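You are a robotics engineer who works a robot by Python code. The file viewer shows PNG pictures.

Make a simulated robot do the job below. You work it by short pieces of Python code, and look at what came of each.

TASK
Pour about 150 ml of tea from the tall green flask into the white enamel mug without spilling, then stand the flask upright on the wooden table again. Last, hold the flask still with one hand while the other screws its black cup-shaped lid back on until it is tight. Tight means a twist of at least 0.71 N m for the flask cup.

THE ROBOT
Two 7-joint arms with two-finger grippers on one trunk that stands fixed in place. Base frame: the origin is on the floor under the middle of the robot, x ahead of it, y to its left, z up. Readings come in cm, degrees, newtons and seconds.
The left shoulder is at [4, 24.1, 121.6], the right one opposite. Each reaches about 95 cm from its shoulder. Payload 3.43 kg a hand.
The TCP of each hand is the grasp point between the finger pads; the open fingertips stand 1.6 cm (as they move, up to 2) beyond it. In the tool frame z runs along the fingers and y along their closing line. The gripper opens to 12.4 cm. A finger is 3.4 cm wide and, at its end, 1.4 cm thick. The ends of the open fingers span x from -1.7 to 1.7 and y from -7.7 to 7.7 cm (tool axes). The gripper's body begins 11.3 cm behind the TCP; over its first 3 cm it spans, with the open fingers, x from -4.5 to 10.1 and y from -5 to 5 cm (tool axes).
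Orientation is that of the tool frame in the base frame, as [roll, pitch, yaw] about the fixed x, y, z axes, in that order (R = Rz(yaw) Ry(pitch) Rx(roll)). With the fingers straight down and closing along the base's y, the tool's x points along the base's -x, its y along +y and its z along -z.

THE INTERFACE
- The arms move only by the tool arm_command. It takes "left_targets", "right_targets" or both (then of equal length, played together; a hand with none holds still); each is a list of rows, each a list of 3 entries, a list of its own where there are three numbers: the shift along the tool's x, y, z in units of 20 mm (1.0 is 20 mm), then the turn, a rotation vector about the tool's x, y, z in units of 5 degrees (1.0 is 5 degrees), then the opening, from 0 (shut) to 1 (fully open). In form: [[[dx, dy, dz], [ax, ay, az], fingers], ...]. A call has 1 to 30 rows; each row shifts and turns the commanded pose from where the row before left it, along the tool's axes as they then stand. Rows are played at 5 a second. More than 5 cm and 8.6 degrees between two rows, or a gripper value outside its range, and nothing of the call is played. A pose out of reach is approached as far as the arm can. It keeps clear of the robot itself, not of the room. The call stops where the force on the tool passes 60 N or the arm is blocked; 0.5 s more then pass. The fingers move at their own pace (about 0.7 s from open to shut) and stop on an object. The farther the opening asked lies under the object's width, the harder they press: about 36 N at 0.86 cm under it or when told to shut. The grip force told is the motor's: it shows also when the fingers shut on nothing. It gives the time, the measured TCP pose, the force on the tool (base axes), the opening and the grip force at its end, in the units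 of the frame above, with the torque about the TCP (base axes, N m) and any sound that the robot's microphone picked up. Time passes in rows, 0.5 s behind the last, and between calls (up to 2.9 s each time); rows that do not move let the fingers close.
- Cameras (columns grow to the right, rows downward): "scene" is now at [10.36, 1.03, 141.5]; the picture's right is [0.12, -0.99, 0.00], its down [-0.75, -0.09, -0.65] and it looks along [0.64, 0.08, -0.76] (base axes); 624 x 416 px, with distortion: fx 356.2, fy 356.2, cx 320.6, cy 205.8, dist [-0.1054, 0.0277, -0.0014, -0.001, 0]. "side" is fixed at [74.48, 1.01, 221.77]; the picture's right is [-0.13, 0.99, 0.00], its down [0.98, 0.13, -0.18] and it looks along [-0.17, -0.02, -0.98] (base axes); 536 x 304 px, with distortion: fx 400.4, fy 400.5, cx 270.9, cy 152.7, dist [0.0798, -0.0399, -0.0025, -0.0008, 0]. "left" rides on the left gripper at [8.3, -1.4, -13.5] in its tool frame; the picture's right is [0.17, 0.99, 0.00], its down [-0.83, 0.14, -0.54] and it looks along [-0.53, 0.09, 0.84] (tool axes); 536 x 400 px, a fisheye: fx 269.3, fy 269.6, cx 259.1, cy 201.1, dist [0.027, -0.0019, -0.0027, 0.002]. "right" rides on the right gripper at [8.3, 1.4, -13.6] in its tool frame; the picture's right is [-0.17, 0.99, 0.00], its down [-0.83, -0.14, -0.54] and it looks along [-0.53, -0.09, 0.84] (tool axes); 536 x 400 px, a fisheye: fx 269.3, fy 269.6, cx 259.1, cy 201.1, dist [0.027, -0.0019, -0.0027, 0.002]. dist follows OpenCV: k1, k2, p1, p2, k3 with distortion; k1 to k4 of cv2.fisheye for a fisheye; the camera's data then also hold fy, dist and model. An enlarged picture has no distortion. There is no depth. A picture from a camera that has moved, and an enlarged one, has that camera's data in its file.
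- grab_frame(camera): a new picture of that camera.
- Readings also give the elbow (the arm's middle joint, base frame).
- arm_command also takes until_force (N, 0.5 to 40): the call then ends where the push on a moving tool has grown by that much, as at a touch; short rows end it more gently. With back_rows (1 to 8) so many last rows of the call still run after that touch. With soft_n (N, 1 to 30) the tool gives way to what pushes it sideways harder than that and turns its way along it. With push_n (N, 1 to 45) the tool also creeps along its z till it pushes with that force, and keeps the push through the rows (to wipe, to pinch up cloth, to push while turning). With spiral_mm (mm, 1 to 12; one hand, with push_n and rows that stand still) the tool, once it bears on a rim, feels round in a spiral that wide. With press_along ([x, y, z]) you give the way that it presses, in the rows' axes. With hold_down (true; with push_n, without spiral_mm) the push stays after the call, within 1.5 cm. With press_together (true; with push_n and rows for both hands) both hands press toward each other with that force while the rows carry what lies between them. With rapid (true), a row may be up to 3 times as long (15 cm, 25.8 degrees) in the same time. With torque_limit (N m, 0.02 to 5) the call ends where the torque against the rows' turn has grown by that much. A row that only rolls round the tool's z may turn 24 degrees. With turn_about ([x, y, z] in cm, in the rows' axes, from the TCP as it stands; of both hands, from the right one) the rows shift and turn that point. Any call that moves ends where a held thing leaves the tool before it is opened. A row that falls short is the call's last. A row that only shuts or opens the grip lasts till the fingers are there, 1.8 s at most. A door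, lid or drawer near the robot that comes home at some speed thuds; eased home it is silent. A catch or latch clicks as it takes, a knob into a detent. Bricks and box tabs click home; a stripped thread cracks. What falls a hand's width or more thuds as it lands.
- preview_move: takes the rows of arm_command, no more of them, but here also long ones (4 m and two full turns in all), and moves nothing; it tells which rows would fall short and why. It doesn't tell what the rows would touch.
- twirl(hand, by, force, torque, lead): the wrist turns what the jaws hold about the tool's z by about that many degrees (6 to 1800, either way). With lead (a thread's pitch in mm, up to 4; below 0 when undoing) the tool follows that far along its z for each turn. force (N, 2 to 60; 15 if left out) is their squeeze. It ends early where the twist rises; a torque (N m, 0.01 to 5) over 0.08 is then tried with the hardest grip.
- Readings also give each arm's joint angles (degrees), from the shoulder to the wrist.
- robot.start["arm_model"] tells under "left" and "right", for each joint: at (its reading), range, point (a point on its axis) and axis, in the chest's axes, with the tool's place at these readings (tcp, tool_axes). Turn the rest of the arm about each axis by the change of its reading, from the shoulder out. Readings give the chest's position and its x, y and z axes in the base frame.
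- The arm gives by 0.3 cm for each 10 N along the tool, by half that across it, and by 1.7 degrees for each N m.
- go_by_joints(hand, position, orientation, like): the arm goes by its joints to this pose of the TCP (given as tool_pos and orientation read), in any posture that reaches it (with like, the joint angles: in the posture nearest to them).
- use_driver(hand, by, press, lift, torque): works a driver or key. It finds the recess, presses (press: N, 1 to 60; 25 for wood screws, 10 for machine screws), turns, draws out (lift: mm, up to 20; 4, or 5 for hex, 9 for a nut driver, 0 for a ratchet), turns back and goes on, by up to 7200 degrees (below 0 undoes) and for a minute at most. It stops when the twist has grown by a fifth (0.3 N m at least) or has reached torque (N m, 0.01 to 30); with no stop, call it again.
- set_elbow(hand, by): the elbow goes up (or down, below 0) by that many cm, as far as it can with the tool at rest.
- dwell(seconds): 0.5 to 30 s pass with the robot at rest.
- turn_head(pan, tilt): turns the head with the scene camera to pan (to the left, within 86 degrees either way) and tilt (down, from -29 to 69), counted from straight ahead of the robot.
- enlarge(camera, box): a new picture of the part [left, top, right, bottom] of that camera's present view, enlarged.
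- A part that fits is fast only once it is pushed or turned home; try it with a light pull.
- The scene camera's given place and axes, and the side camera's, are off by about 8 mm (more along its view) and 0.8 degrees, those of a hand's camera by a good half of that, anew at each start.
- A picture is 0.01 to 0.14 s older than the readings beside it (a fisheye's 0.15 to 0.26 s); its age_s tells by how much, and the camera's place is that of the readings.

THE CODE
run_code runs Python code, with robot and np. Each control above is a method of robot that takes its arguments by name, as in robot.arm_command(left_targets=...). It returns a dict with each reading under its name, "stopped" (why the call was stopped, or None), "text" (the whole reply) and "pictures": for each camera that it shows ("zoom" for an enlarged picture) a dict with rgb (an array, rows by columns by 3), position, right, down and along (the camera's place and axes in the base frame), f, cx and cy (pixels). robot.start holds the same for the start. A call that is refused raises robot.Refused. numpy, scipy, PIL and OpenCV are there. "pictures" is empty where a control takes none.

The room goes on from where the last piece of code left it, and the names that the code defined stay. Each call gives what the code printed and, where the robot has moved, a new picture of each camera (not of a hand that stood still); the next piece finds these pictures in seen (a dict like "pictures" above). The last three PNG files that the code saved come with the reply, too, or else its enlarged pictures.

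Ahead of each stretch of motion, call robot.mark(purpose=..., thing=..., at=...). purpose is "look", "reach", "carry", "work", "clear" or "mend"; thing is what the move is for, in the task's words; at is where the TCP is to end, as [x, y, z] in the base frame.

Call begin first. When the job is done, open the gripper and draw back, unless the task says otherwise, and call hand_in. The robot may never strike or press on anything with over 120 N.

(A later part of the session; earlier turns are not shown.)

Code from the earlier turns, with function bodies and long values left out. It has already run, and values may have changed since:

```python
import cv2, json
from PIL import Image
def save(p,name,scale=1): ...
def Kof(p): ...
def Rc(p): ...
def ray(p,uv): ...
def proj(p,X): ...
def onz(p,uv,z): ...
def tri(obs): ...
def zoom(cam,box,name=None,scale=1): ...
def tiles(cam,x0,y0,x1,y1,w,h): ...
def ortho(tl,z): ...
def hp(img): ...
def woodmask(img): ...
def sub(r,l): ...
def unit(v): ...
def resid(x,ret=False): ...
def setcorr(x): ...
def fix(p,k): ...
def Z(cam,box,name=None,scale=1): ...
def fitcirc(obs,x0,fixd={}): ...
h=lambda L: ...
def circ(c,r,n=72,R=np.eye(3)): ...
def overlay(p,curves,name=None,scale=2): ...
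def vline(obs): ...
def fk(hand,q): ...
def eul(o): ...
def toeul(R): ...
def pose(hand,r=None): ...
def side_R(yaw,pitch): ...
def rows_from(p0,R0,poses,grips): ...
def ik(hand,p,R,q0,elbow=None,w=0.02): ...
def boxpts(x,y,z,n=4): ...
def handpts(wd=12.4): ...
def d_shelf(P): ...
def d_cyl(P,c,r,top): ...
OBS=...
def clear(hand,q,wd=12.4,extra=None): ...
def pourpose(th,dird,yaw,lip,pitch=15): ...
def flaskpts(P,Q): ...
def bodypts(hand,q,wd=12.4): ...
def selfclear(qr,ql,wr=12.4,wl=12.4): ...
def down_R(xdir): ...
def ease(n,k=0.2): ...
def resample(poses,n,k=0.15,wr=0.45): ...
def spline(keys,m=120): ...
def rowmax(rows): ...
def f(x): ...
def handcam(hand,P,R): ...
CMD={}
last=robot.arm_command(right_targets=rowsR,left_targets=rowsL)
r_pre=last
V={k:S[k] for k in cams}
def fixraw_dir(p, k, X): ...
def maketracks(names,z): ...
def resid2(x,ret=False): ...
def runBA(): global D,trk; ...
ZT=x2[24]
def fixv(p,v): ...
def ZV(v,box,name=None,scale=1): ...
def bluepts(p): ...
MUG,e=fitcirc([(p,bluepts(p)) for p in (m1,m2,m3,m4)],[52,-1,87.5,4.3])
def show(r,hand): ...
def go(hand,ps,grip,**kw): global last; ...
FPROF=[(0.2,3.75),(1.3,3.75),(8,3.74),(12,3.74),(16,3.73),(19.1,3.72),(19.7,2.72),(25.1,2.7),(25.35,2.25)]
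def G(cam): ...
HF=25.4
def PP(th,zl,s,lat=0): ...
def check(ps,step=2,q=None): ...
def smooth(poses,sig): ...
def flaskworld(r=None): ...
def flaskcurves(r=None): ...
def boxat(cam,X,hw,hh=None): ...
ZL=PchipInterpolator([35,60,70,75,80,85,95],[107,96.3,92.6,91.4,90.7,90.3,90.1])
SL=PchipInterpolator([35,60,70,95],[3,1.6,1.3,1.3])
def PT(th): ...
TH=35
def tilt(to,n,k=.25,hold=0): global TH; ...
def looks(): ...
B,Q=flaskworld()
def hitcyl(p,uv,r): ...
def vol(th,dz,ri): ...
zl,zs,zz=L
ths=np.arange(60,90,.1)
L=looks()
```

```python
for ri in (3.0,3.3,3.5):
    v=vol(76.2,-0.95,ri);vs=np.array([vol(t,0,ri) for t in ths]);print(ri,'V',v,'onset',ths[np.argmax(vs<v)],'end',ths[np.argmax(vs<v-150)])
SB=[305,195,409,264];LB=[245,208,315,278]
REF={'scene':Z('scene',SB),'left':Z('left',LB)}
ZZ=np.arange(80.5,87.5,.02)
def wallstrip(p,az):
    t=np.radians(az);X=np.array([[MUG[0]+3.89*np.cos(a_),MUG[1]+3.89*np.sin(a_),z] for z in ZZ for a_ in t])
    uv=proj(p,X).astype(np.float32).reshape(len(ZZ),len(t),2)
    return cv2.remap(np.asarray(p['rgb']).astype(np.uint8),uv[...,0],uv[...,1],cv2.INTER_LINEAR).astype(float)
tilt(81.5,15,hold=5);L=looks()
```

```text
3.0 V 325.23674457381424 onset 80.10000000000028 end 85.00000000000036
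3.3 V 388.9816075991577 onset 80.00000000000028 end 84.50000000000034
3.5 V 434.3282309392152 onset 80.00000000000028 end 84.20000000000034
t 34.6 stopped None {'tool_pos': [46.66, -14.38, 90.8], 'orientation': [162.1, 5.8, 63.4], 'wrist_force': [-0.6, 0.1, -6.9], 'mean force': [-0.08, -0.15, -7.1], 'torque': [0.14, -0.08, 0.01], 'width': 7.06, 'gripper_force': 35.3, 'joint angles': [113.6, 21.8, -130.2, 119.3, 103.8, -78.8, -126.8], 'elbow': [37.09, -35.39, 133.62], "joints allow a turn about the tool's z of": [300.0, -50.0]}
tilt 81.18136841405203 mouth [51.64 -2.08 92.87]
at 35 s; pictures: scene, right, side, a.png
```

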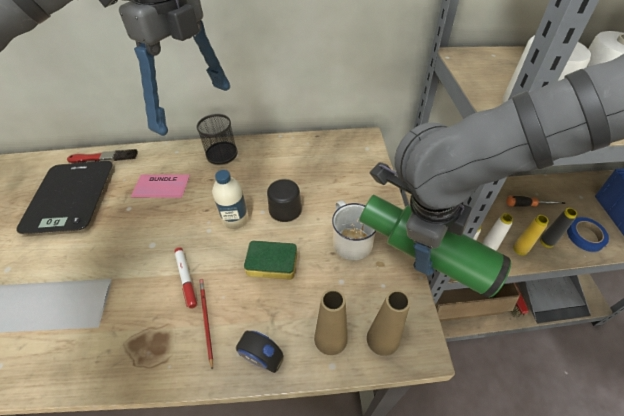

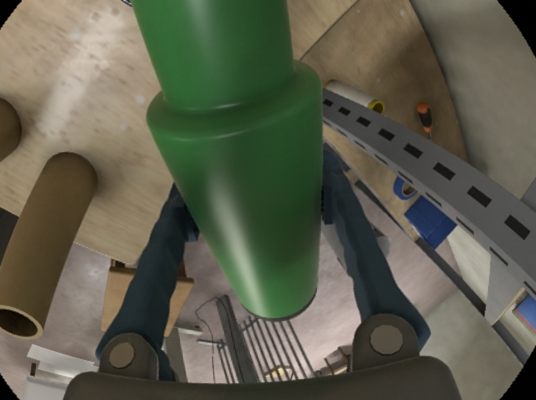

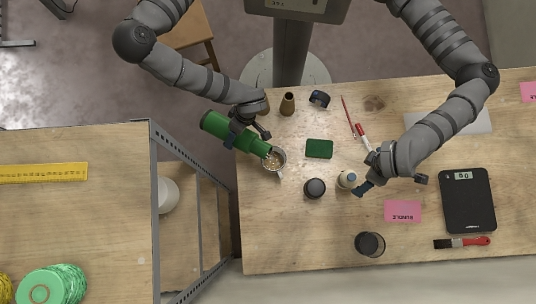

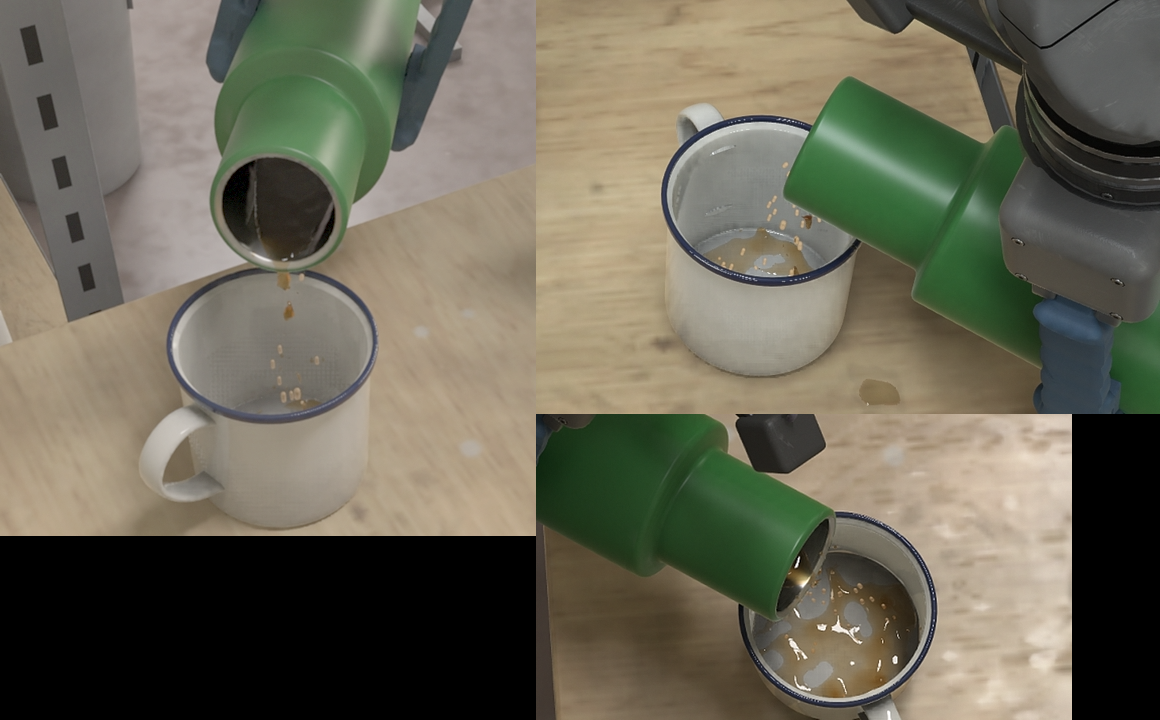

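```python
AZ={'scene':np.arange(-30,66,2.),'left':np.arange(205,316,2.)}
ZFL=80.58;AREA=np.pi*3.89**2
def chroma(s): return (s[...,0]-s[...,2])/(s[...,0]+s[...,2]+10)
def vismask(p,az):
    t=np.radians(az);W=np.c_[np.cos(t),np.sin(t)]*3.89;c_=p['position']-[MUG[0],MUG[1],0]
    f_=((MUG[2]-ZZ)/(c_[2]-ZZ))[:,None,None];return np.linalg.norm(W[None]*(1-f_)+c_[:2]*f_,axis=-1)<3.88
RS={k:wallstrip(REF[k],AZ[k]) for k in AZ};VM={k:vismask(REF[k],AZ[k]) for k in AZ}
def green(s): return (s[...,1]>s[...,0]*1.18)&(s[...,1]>s[...,2]*1.18)
def level(p,k):
    s=wallstrip(p,AZ[k]);d=chroma(s)-chroma(RS[k]);ok=VM[k]&~green(s)&~green(RS[k])
    n=ok.sum(1);fr=((d>.07)&ok).sum(1)/np.maximum(n,1);sc=np.where(n>3,fr-.55,0)
    return ZZ[np.argmax(np.cumsum(sc))]
def PT(th): return PP(th,float(ZL(th)),float(SL(th))-1.5*np.clip((th-45)/25,0,1),0.1)
LOG=[];PICS=[];Vm=8.;V0=vol(80,0,3.4);tprev=None;hold=0
tt=np.arange(80,92,.25);VS=np.array([V0-vol(t,0,3.4) for t in tt])
puddle0=onz(L[1],(878-536,392),ZT)
robot.mark(purpose='work',thing='tall green flask',at=PT(86)[0].tolist())
def qtilt(ths_):
    global TH,last
    ps=[PT(t) for t in ths_];last=robot.arm_command(right_targets=rows_from(*CMD['right'],ps,0));CMD['right']=ps[-1];TH=ths_[-1];return last
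try:
    a0=CMD['right'];ps=resample([a0,PT(84.0)],3,0)
    last=robot.arm_command(right_targets=rows_from(*a0,ps,0));CMD['right']=ps[-1];TH=84.0
    tprev=last['time_s']-.5
    for it in range(22):
        rl=robot.enlarge(camera='left',box=LB);rs=robot.enlarge(camera='scene',box=SB)
        pl=fix(rl['pictures']['zoom'],'left');psn=fix(rs['pictures']['zoom'],'scene');PICS.append((pl,psn))
        t=last['time_s']
        for _ in range(10): Vm+=44*(max(np.interp(TH-.5,tt,VS)-Vm,0)/140)**2*(t-tprev)/10
        dtl=t-tprev;tprev=t
        v1=(level(psn,'scene')-ZFL)*AREA;v2=(level(pl,'left')-ZFL)*AREA
        v=(v1+v2+4)/2 if abs(v1-v2)<25 else (v1 if abs(v1-Vm)<abs(v2-Vm) else v2)
        LOG.append((t,TH,v,v1,v2,Vm,last['right_wrist_force'][2]));A=np.array(LOG)[-4:]
        fl=np.clip(np.polyfit(A[:,0],A[:,2],1)[0],4,60) if len(A)>1 else 18
        rem=(150-v)/fl-0.7
        if last['stopped'] or (Vm>125 and v<25): break
        if rem<(max(dtl,1.0) if it else 1.0)+.1: hold=int(np.clip(round(rem/.2),0,12));break
        step=np.clip((18+(18-fl)*.5)*min(max(dtl,.9),1.6)/36,0,.9) if it>0 else .4
        qtilt([min(TH+step/2,89.5),min(TH+step,89.5)])
finally:
    th0=TH
    qtilt([th0]*hold+[th0-3,th0-7,th0-10,th0-12,th0-13,th0-13.4])
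print(np.array(LOG),hold,'puddle',puddle0);show(last,'right')
w1=robot.dwell(seconds=3);show(w1,'right')
pl=Z('left',LB);psn=Z('scene',SB)
print('final',(level(psn,'scene')-ZFL)*AREA,(level(pl,'left')-ZFL)*AREA)
L=looks()
overlay(psn,[circ([*MUG[:2],ZFL+150/AREA],3.89)],'b.png')
ims=[cv2.resize(np.asarray(p[1]['rgb']),(416,276)) for p in PICS][:12]
while len(ims)%3: ims.append(ims[0]*0)
Image.fromarray(np.vstack([np.hstack(ims[i:i+3]) for i in range(0,len(ims),3)])).save('c.png')
```

```text
[[ 36.6   84.    29.47  29.47  -0.95  21.13  -6.9 ]
 [ 37.5   84.4   48.59  46.59  46.59  43.23  -6.9 ]
 [ 39.    84.81  71.41  72.26  66.55  72.38  -5.8 ]
 [ 40.2   85.58  88.52  91.27  81.77  95.84  -6.4 ]
 [ 41.6   86.21 110.39 111.24 105.54 121.42  -6.6 ]
 [ 43.1   86.96 132.73 135.96 125.5  148.26  -5.9 ]] 2 puddle [48.26 -6.28 80.24]
t 45.9 stopped None {'tool_pos': [47.22, -12.87, 90.21], 'orientation': [162.9, -2.1, 63.4], 'wrist_force': [0.7, 0.0, -5.9], 'torque': [0.18, -0.1, 0.03], 'width': 7.06, 'gripper_force': 35.4, 'joint angles': [111.0, 26.0, -128.3, 121.3, 94.8, -74.1, -124.8], 'elbow': [36.27, -37.66, 131.96], "joints allow a turn about the tool's z of": [300.0, -40.0]}
t 49.0 stopped None {'tool_pos': [47.23, -12.89, 90.24], 'orientation': [162.8, -2.3, 63.3], 'wrist_force': [0.7, -0.3, -6.1], 'mean force': [0.06, 0.09, -5.7], 'torque': [0.14, -0.05, 0.01], 'width': 7.06, 'gripper_force': 35.7, 'joint angles': [111.0, 26.1, -128.3, 121.4, 94.8, -74.1, -124.8], 'elbow': [36.56, -38.02, 131.79]}
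final 148.32134988333448 145.4690162317319
tilt 73.24307171062527 mouth [52.06 -0.96 94.09]
at 49 s; pictures: scene, right, side, a.png, b.png, c.png
```

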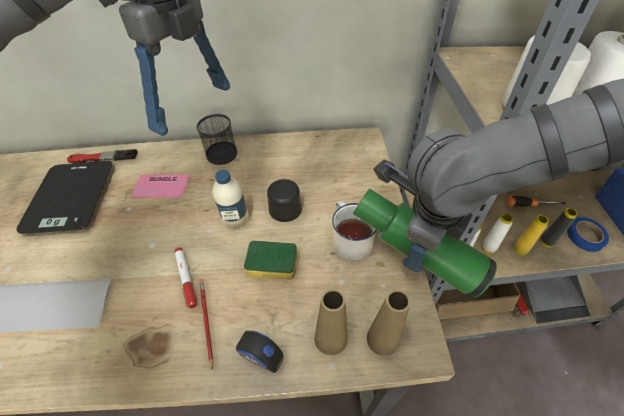

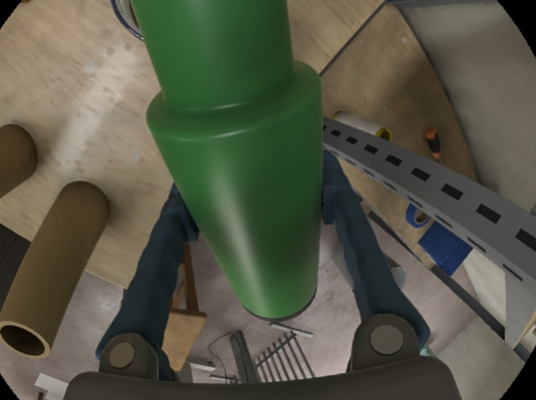

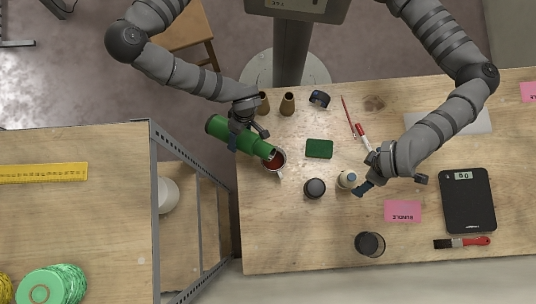

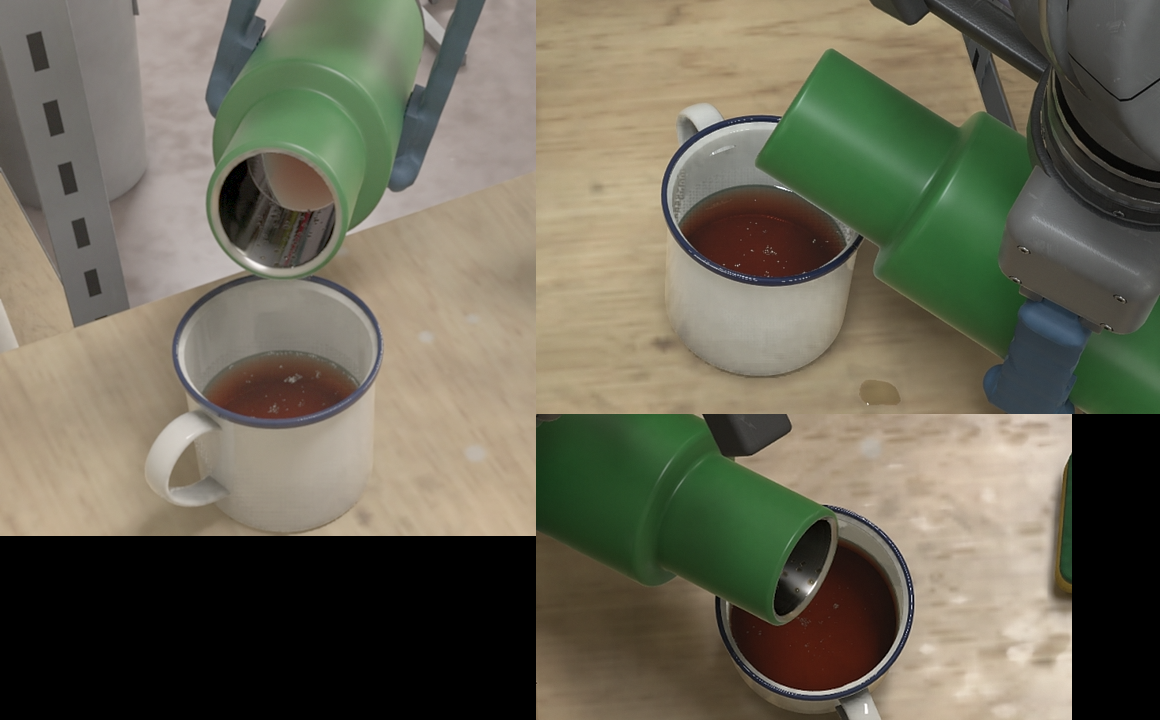

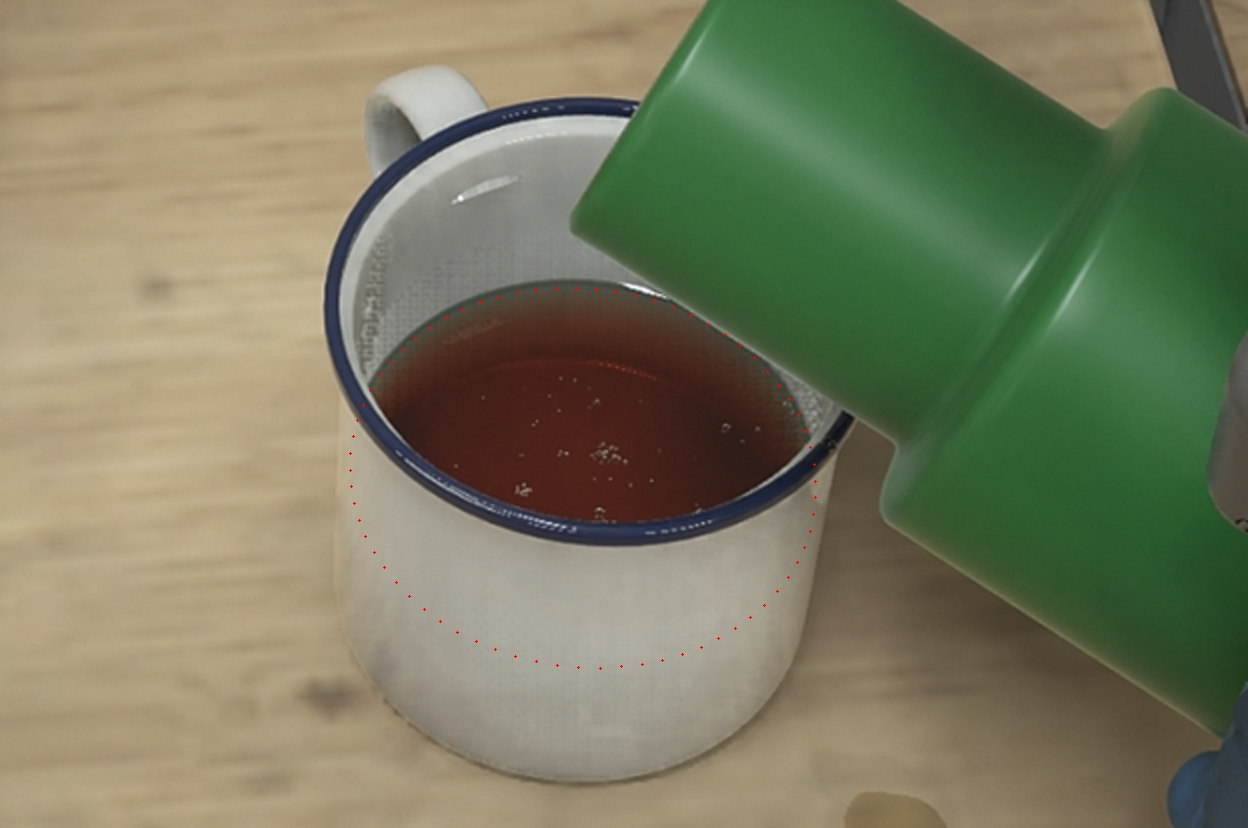

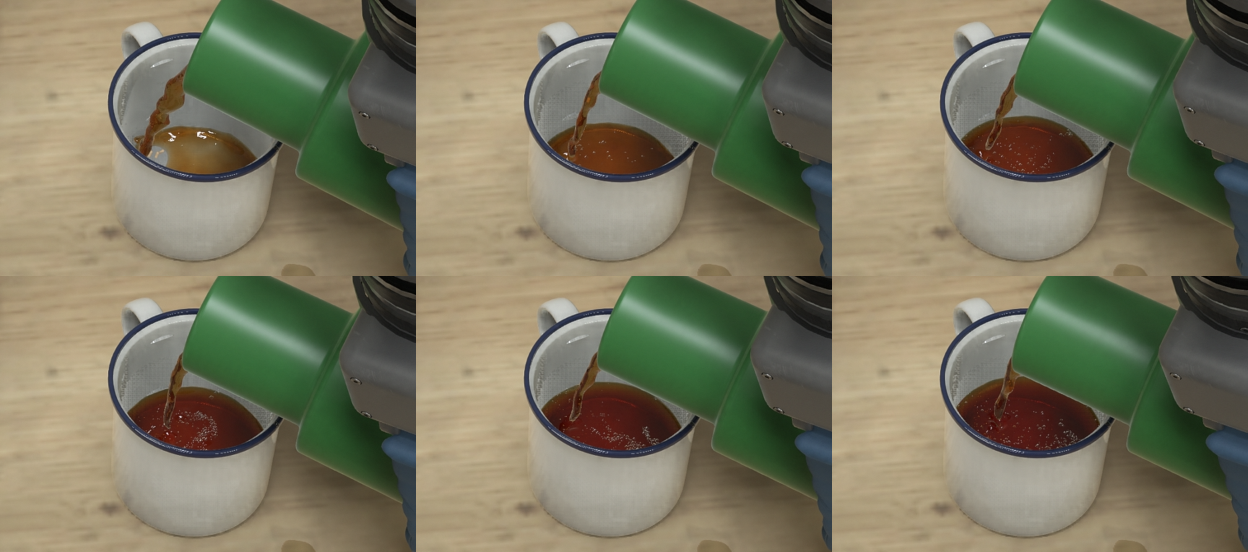

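```python
l1=Z('left',[268,128,332,192]);l2=Z('scene',[232,165,336,234]);l3=Z('side',[270,162,360,213])
def outline(p,c):
    im=np.asarray(p['rgb']).astype(float);g_=cv2.GaussianBlur(im[...,0],(0,0),.8);m=(g_<88).astype(np.uint8)
    m=cv2.morphologyEx(m,cv2.MORPH_OPEN,np.ones((5,5)))
    cs,_=cv2.findContours(m,cv2.RETR_EXTERNAL,cv2.CHAIN_APPROX_NONE);u=proj(p,c)[0]
    return max([k for k in cs if cv2.pointPolygonTest(cv2.convexHull(k),tuple(map(float,u)),False)>0],key=cv2.contourArea)[:,0,:].astype(float)
LID=np.array([59.92,14.95])
LPROF=[(0.1,3.73),(1,3.7),(3,3.52),(5.6,3.42),(6.1,3.15),(6.3,2.7)]
for p,n in ((l1,'a'),(l2,'b'),(l3,'c')): overlay(p,[circ([*LID,ZT+z],r_) for z,r_ in LPROF],n+'.png')
for xy in [(67,4),(66,3),(65,2),(64,10),(66,12)]:
    for yaw in (0,15,30,45):
        out=[]
        for el in ([35,-40,128],[36,-40,110]):
            q,e=ik('right',np.array([*xy,92.3]),side_R(yaw,15),[80,25,-101,112,30,-90,-50],elbow=np.array(el),w=.05);cl=clear('right',q,10);out.append([cl[k] for k in('shelf','cone1','cone2','mug','lid')])
        fp=flaskpts(np.array([*xy,92.3]),np.eye(3))
        print(xy,yaw,out,round(OBS['mug'](fp).min(),1))
    print('  left',ik('left',np.array([*xy,112.]),down_R(150),last['left_joint angles'],elbow=np.array([32,47,125])))
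```

```text
(67, 4) 0 [[11.2, 4.1, 5.9, 1.4, 5.6], [13.1, 3.7, 3.2, 1.4, 5.6]] 4.3
(67, 4) 15 [[10.5, 5.2, 4.7, 1.4, 5.5], [12.0, 5.2, 3.5, 1.4, 5.5]] 4.3
(67, 4) 30 [[8.9, 9.6, 6.0, 1.4, 4.9], [9.8, 9.6, 5.8, 1.3, 4.9]] 4.3
(67, 4) 45 [[5.4, 15.4, 10.4, 1.7, 4.7], [5.6, 15.4, 10.3, 1.7, 4.7]] 4.3
  left (array([  99.83,    1.5 ,  -79.89,   40.28, -139.3 ,  131.25,  141.63]), np.float64(0.02590228114639619))
(66, 3) 0 [[11.2, 3.1, 5.0, 1.4, 5.6], [13.2, 3.0, 2.6, 1.4, 5.6]] 3.1
(66, 3) 15 [[10.8, 4.6, 3.7, 1.4, 5.5], [12.4, 4.6, 2.9, 1.4, 5.5]] 3.1
(66, 3) 30 [[9.3, 9.4, 5.2, 1.4, 5.0], [10.2, 9.4, 5.1, 1.3, 4.9]] 3.1
(66, 3) 45 [[5.8, 15.3, 9.8, 2.0, 4.9], [6.0, 15.3, 9.8, 2.0, 4.9]] 3.1
  left (array([  99.69,    2.14,  -79.86,   43.94, -138.66,  131.38,  144.64]), np.float64(0.022867524060124822))
(65, 2) 0 [[11.3, 2.1, 4.2, 1.4, 5.9], [13.5, 2.1, 2.0, 1.4, 5.8]] 2.1
(65, 2) 15 [[11.1, 4.2, 2.5, 1.4, 5.6], [12.8, 4.2, 2.0, 1.4, 5.6]] 2.1
(65, 2) 30 [[9.8, 9.3, 4.4, 1.4, 5.2], [10.6, 9.3, 4.4, 1.3, 5.2]] 2.1
(65, 2) 45 [[6.1, 15.3, 9.3, 2.5, 5.4], [6.3, 15.3, 9.3, 2.5, 5.3]] 2.1
  left (array([  99.6 ,    2.55,  -79.82,   47.13, -138.03,  131.44,  147.47]), np.float64(0.02080182996886282))
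(64, 10) 0 [[12.4, 3.5, 6.6, 2.8, 4.3], [14.5, 1.9, 2.5, 2.8, 4.3]] 4.8
(64, 10) 15 [[11.3, 2.2, 4.7, 1.7, 4.0], [13.7, 2.0, 2.2, 1.7, 4.0]] 4.8
(64, 10) 30 [[10.7, 4.5, 4.3, 1.4, 4.0], [12.3, 4.5, 3.1, 1.4, 4.0]] 4.8
(64, 10) 45 [[8.8, 9.7, 6.8, 1.4, 4.0], [9.5, 9.7, 6.3, 1.4, 4.0]] 4.8
  left (array([  98.25,   15.45,  -78.53,   61.  , -139.31,  134.11,  146.65]), np.float64(0.011225520032524985))
(66, 12) 0 [[13.2, 5.1, 7.8, 4.1, 5.1], [14.8, 3.0, 3.2, 4.1, 5.1]] 7.7
(66, 12) 15 [[11.5, 4.3, 6.3, 2.8, 4.8], [13.4, 3.6, 3.2, 2.8, 4.8]] 7.7
(66, 12) 30 [[10.4, 6.0, 6.2, 1.4, 4.2], [11.8, 6.0, 4.3, 1.4, 4.2]] 7.7
(66, 12) 45 [[8.3, 10.7, 8.5, 1.4, 4.0], [9.0, 10.7, 7.4, 1.4, 4.0]] 7.7
  left (array([  98.49,   14.79,  -78.78,   54.99, -140.46,  133.87,  141.29]), np.float64(0.012836316269777423))
at 49 s; pictures: a.png, b.png, c.png
```

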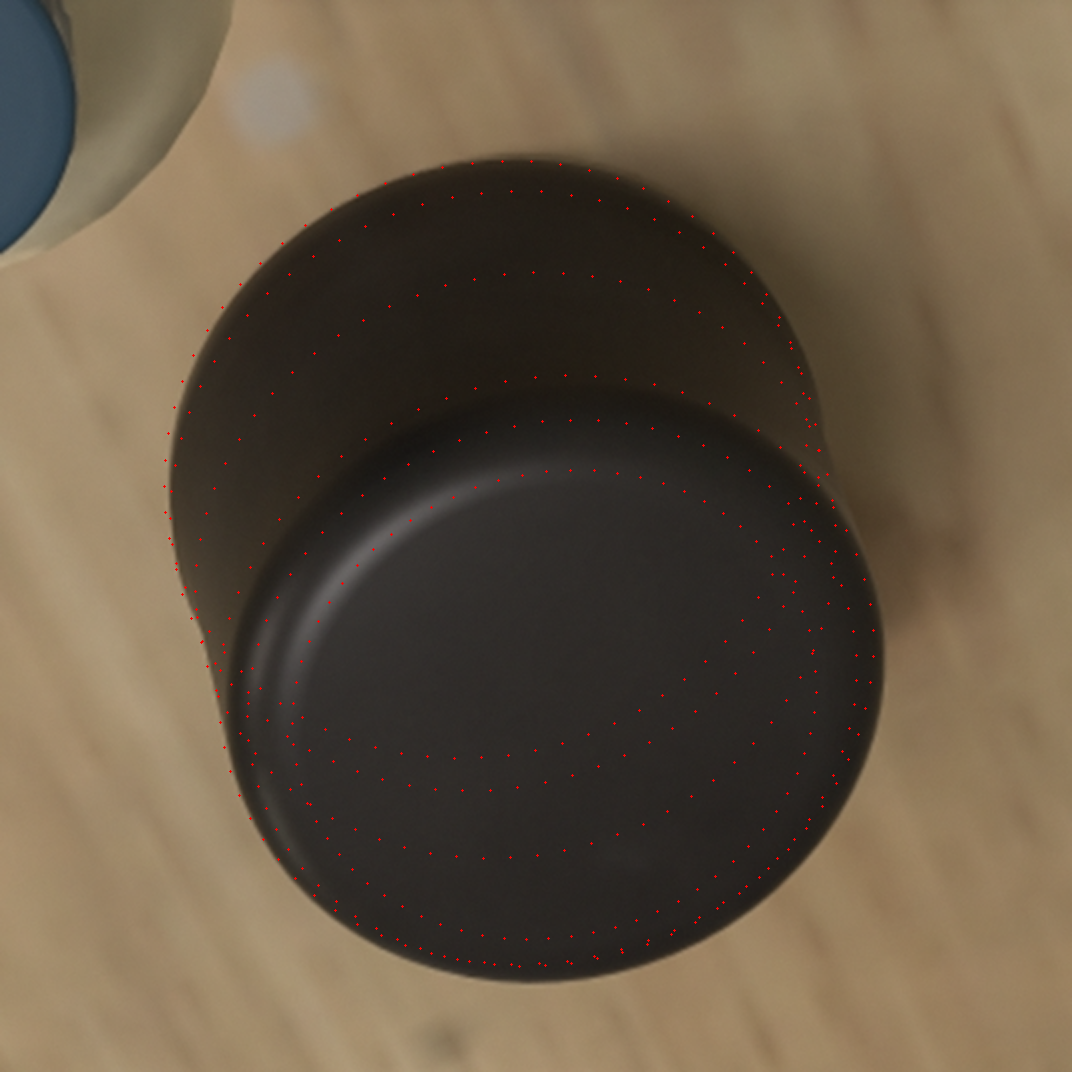

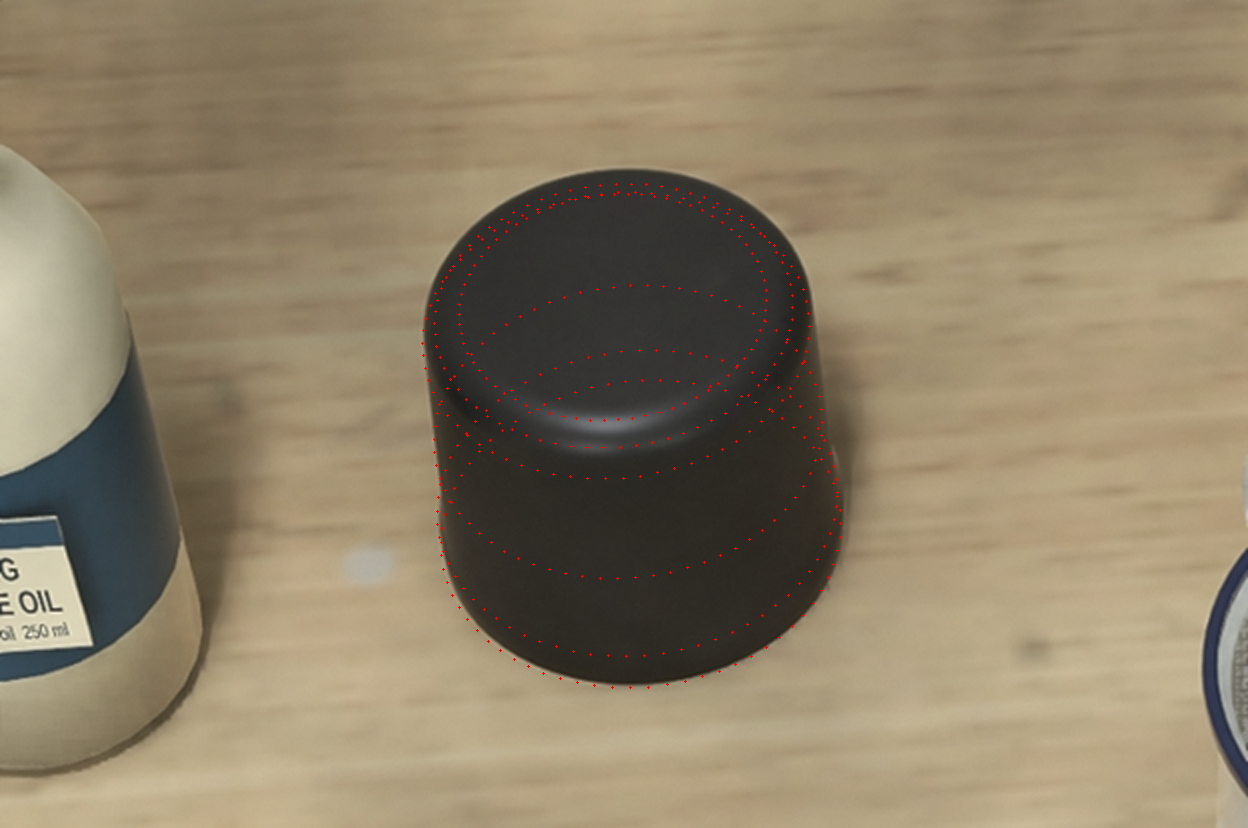

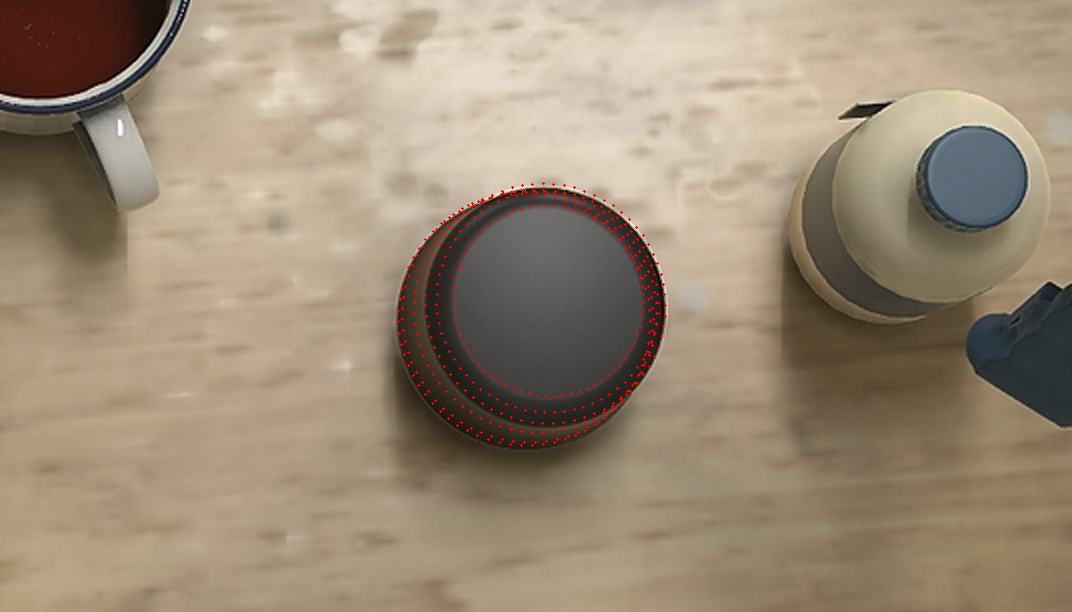

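```python
LID=np.array([60.0,14.92])
def wire(x,y,z):
    c_=np.array([[a_,b_,d_] for a_ in x for b_ in y for d_ in z]);E=[]
    for i in range(8):
        for j in range(i):
            if (c_[i]!=c_[j]).sum()==1: E.append(np.linspace(c_[i],c_[j],15))
    return np.vstack(E)
W=[wire((-6.3,-4),(-1.7,1.7),(-17,-13.5)),wire((-4.5,3),(-5,5),(-15,-11.3))]
P_,R_=pose('right');overlay(Z('scene',[385,150,535,250+20]),[w_@R_.T+P_ for w_ in W],'a.png')
P_,R_=pose('left');overlay(Z('scene',[90,0,240,100]),[w_@R_.T+P_ for w_ in W],'b.png')
P_,R_=pose('right',r_pre);im=overlay(fix(V['left2'],'left'),[w_@R_.T+P_ for w_ in W],None,6);Image.fromarray(im[270*6:385*6,180*6:350*6]).save('c.png')
```

```text
at 49 s; pictures: a.png, b.png, c.png
```

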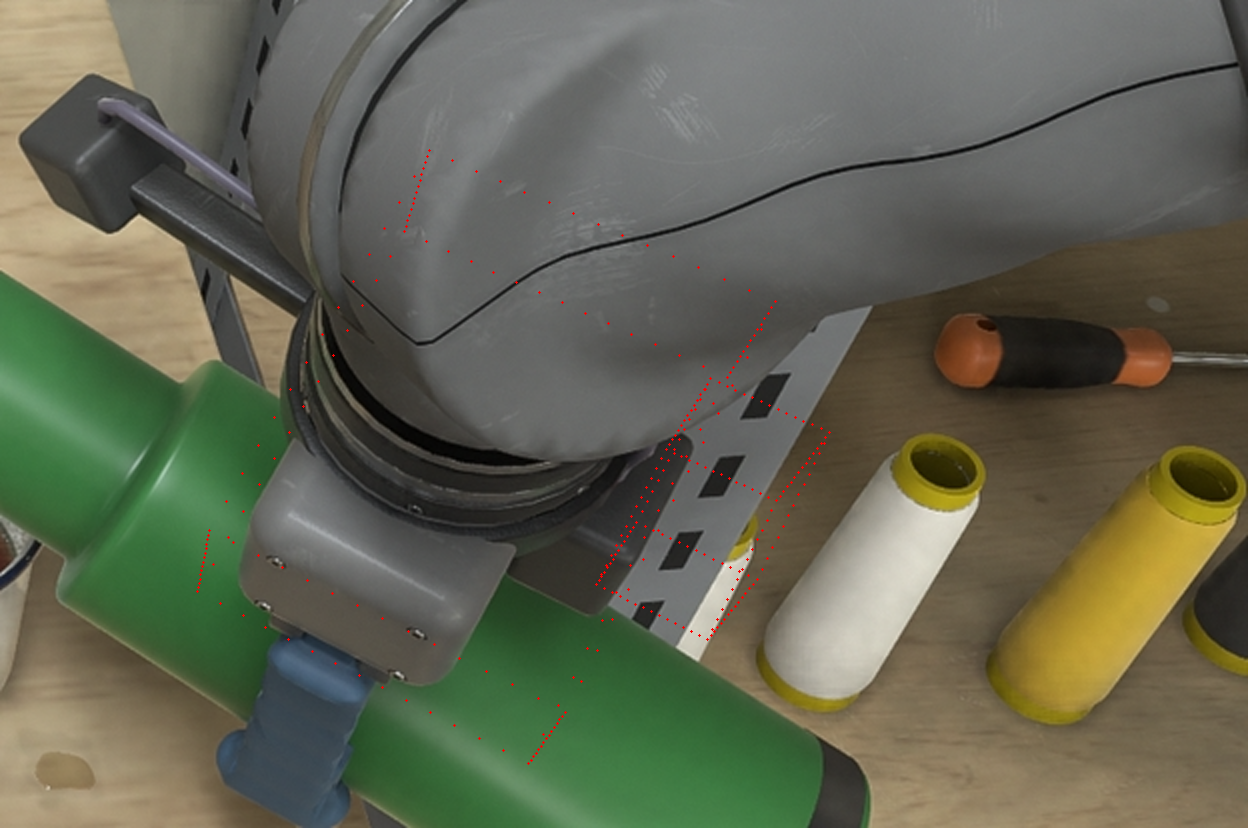

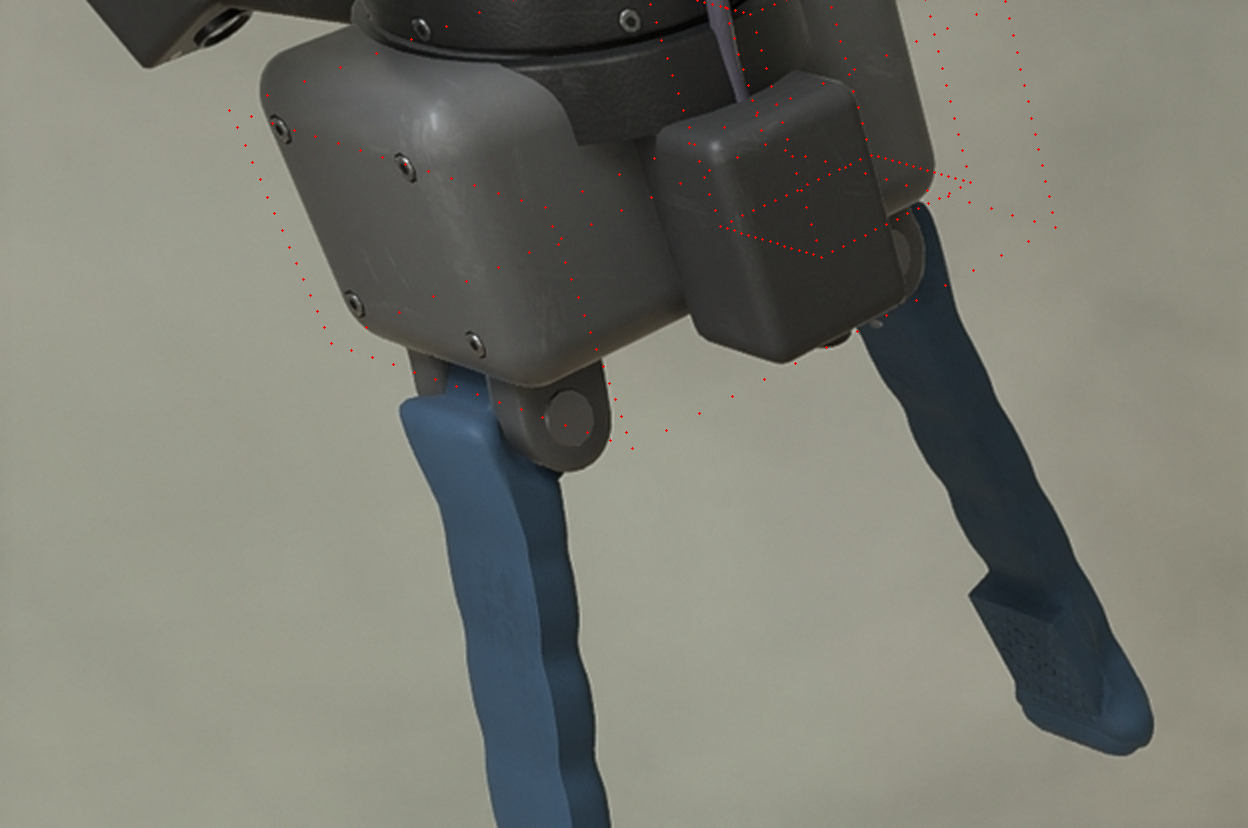

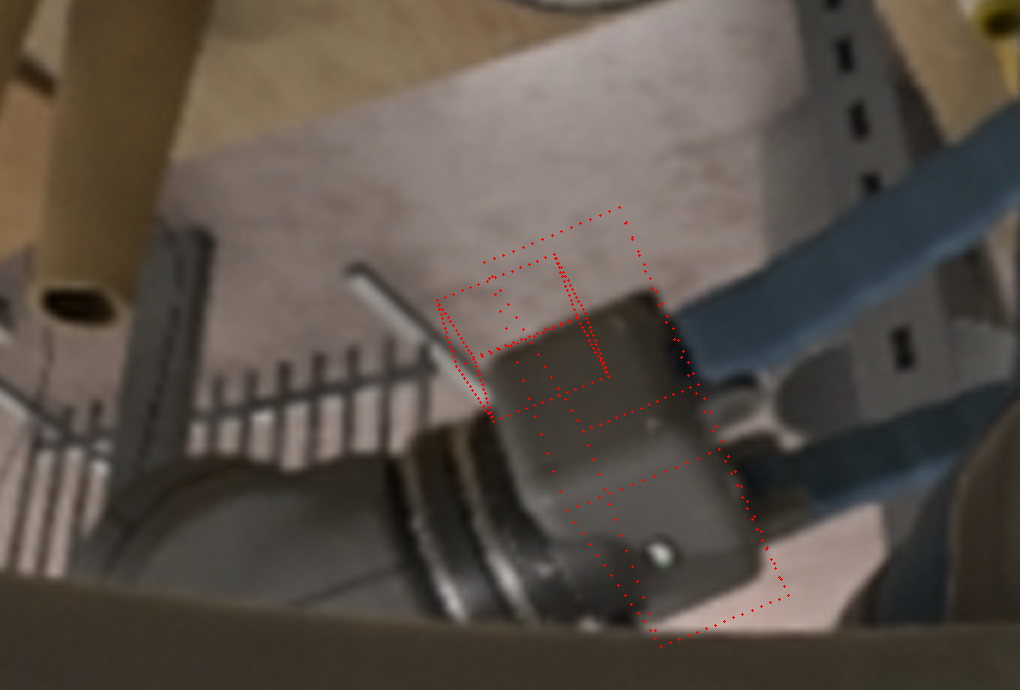

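```python
def handpts(wd=12.4):
    o=wd/2+1.5
    return np.vstack([boxpts((-1.7,1.7),(o-1.4,o),(-11,1.8)),boxpts((-1.7,1.7),(-o,1.4-o),(-11,1.8)),boxpts((-2.7,2.7),(-5,5),(-16.5,-11.3)),boxpts((-4.6,-2),(-1.7,1.7),(-16,-11.3),3),boxpts((3,10.5),(-3.2,3.2),(-17,-12.5))])
FP=np.array([67,4.]);Rs_=side_R(35,15)
keys=[CMD['right'],PP(58,98,1.2),PP(33,109,3),(np.array([55,-7.5,104.2]),side_R(42,18)),(np.array([63.5,0,103.5]),side_R(36,15)),(np.r_[FP,98.5],Rs_),(np.r_[FP,93.6],Rs_)]
ps=resample(smooth(spline(keys),4),30,.15)
check(ps);rows=rows_from(*CMD['right'],ps,0);print(rowmax(rows),robot.preview_move(right_targets=rows)['text'])
```

```text
[ 47.2 -13.   90.7] 71.4 [  76.   38.  -87.  123.   97. -114. -121.] [8.4, 11.4, 5.8, 7.2] [9.4, 9.0, 1.5, 3.0]
[ 47.2 -13.3  91.9] 64.7 [  75.   43.  -85.  127.   92. -107. -125.] [8.3, 12.1, 6.0, 7.2] [9.3, 9.1, 3.4, 3.1]
[ 47.2 -13.4  93.9] 55.0 [  73.   50.  -82.  131.   86.  -95. -130.] [8.3, 13.0, 6.8, 7.7] [9.3, 9.1, 6.1, 3.6]
[ 47.3 -13.   96.2] 45.7 [  71.   55.  -78.  135.   80.  -84. -134.] [8.6, 13.2, 7.2, 8.7] [9.3, 9.1, 8.1, 4.8]
[ 47.6 -12.3  98.4] 36.4 [  69.   60.  -76.  137.   75.  -72. -136.] [9.0, 13.4, 7.7, 10.2] [9.3, 9.2, 8.8, 6.3]
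[ 48.5 -11.4 100.5] 27.2 [  68.   62.  -76.  137.   66.  -61. -135.] [9.1, 13.8, 9.0, 10.8] [9.0, 9.5, 8.2, 7.8]
[ 50.3 -10.3 102.3] 18.8 [  69.   63.  -79.  136.   55.  -51. -129.] [8.7, 15.2, 11.2, 11.5] [8.9, 10.6, 5.8, 9.4]
[ 52.7  -8.9 103.6] 10.8 [  72.   61.  -84.  134.   40.  -43. -118.] [8.2, 16.7, 12.8, 12.6] [9.7, 12.6, 3.5, 10.8]
[ 55.4  -7.1 104.1] 3.7 [  75.   58.  -90.  130.   22.  -39. -101.] [8.0, 17.7, 13.1, 13.6] [11.7, 15.7, 3.6, 11.6]
[ 59.   -4.2 104. ] 1.6 [ 75.  50. -91. 124.  17. -42. -94.] [8.5, 17.6, 13.1, 13.5] [14.2, 19.7, 3.6, 11.6]
[ 62.4  -1.1 103.7] 0.5 [ 75.  42. -91. 117.  15. -45. -90.] [9.0, 17.3, 12.9, 14.0] [16.7, 23.8, 3.7, 11.3]
[ 65.4   2.1 101.9] 0.0 [ 74.  35. -92. 109.  12. -45. -86.] [9.0, 15.8, 11.7, 12.0] [19.2, 27.5, 3.5, 9.6]
[66.9  3.9 97.9] 0.0 [ 73.  31. -96. 102.   4. -44. -80.] [8.5, 13.5, 9.7, 8.0] [20.7, 29.6, 4.2, 5.6]
[67.   4.  94.7] 0.0 [ 72.  29. -99.  99.  -3. -43. -73.] [8.5, 12.1, 8.1, 4.8] [20.8, 29.7, 4.2, 2.4]
[67.   4.  93.6] 0.0 [  71.   29. -101.   98.   -5.  -43.  -71.] [8.5, 11.8, 7.6, 3.7] [20.8, 29.7, 4.2, 1.3]
(np.float64(2.39), np.float64(4.92)) every row is in reach
at 49 s; pictures: scene, side
```

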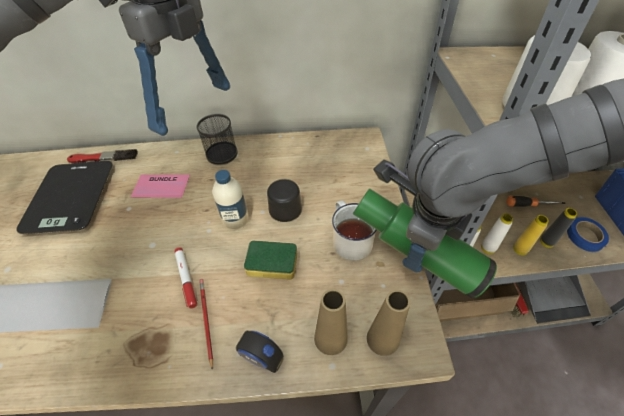

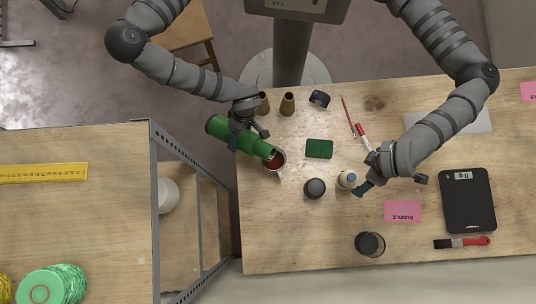

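```python
robot.mark(purpose='carry',thing='tall green flask',at=[*FP,92.3])
r_h=go('right',ps,0);print(toeul(Rs_),clear('right',last['right_joint angles'],7.4))
def vcur(xy,z0): return [circ([*xy,z0+z],r_) for z,r_ in FPROF]
B,Q=flaskworld();print(B,Q[:,2])
f1=Z('scene',boxat('scene',B+[0,0,14],120,80));f2=Z('left',[290,170,490,380]);f3=Z('side',boxat('side',B+[0,0,20],35,20))
for p,n in((f1,'a'),(f2,'b'),(f3,'c')): overlay(p,vcur(B[:2],B[2]),n+'.png')
```

```text
t 55.5 stopped None {'tool_pos': [67.12, 4.11, 93.5], 'orientation': [-179.3, -74.9, 34.6], 'wrist_force': [1.1, -0.1, -6.4], 'torque': [-0.01, 0.01, 0.0], 'width': 7.06, 'gripper_force': 35.5, 'joint angles': [62.5, 29.2, -88.6, 97.2, -1.3, -39.8, -86.2], 'elbow': [33.75, -39.28, 105.97], "joints allow a turn about the tool's z of": [210.0, -160.0]}
[-180.  -75.   35.] {'shelf': 8.9, 'cone1': 11.8, 'cone2': 7.4, 'mug': 3.6, 'oil': 15.0, 'lid': 6.5, 'table': 11.1}
[67.1   4.19 81.53] [ 0.   -0.01  1.  ]
at 56 s; pictures: scene, right, side, a.png, b.png, c.png
```

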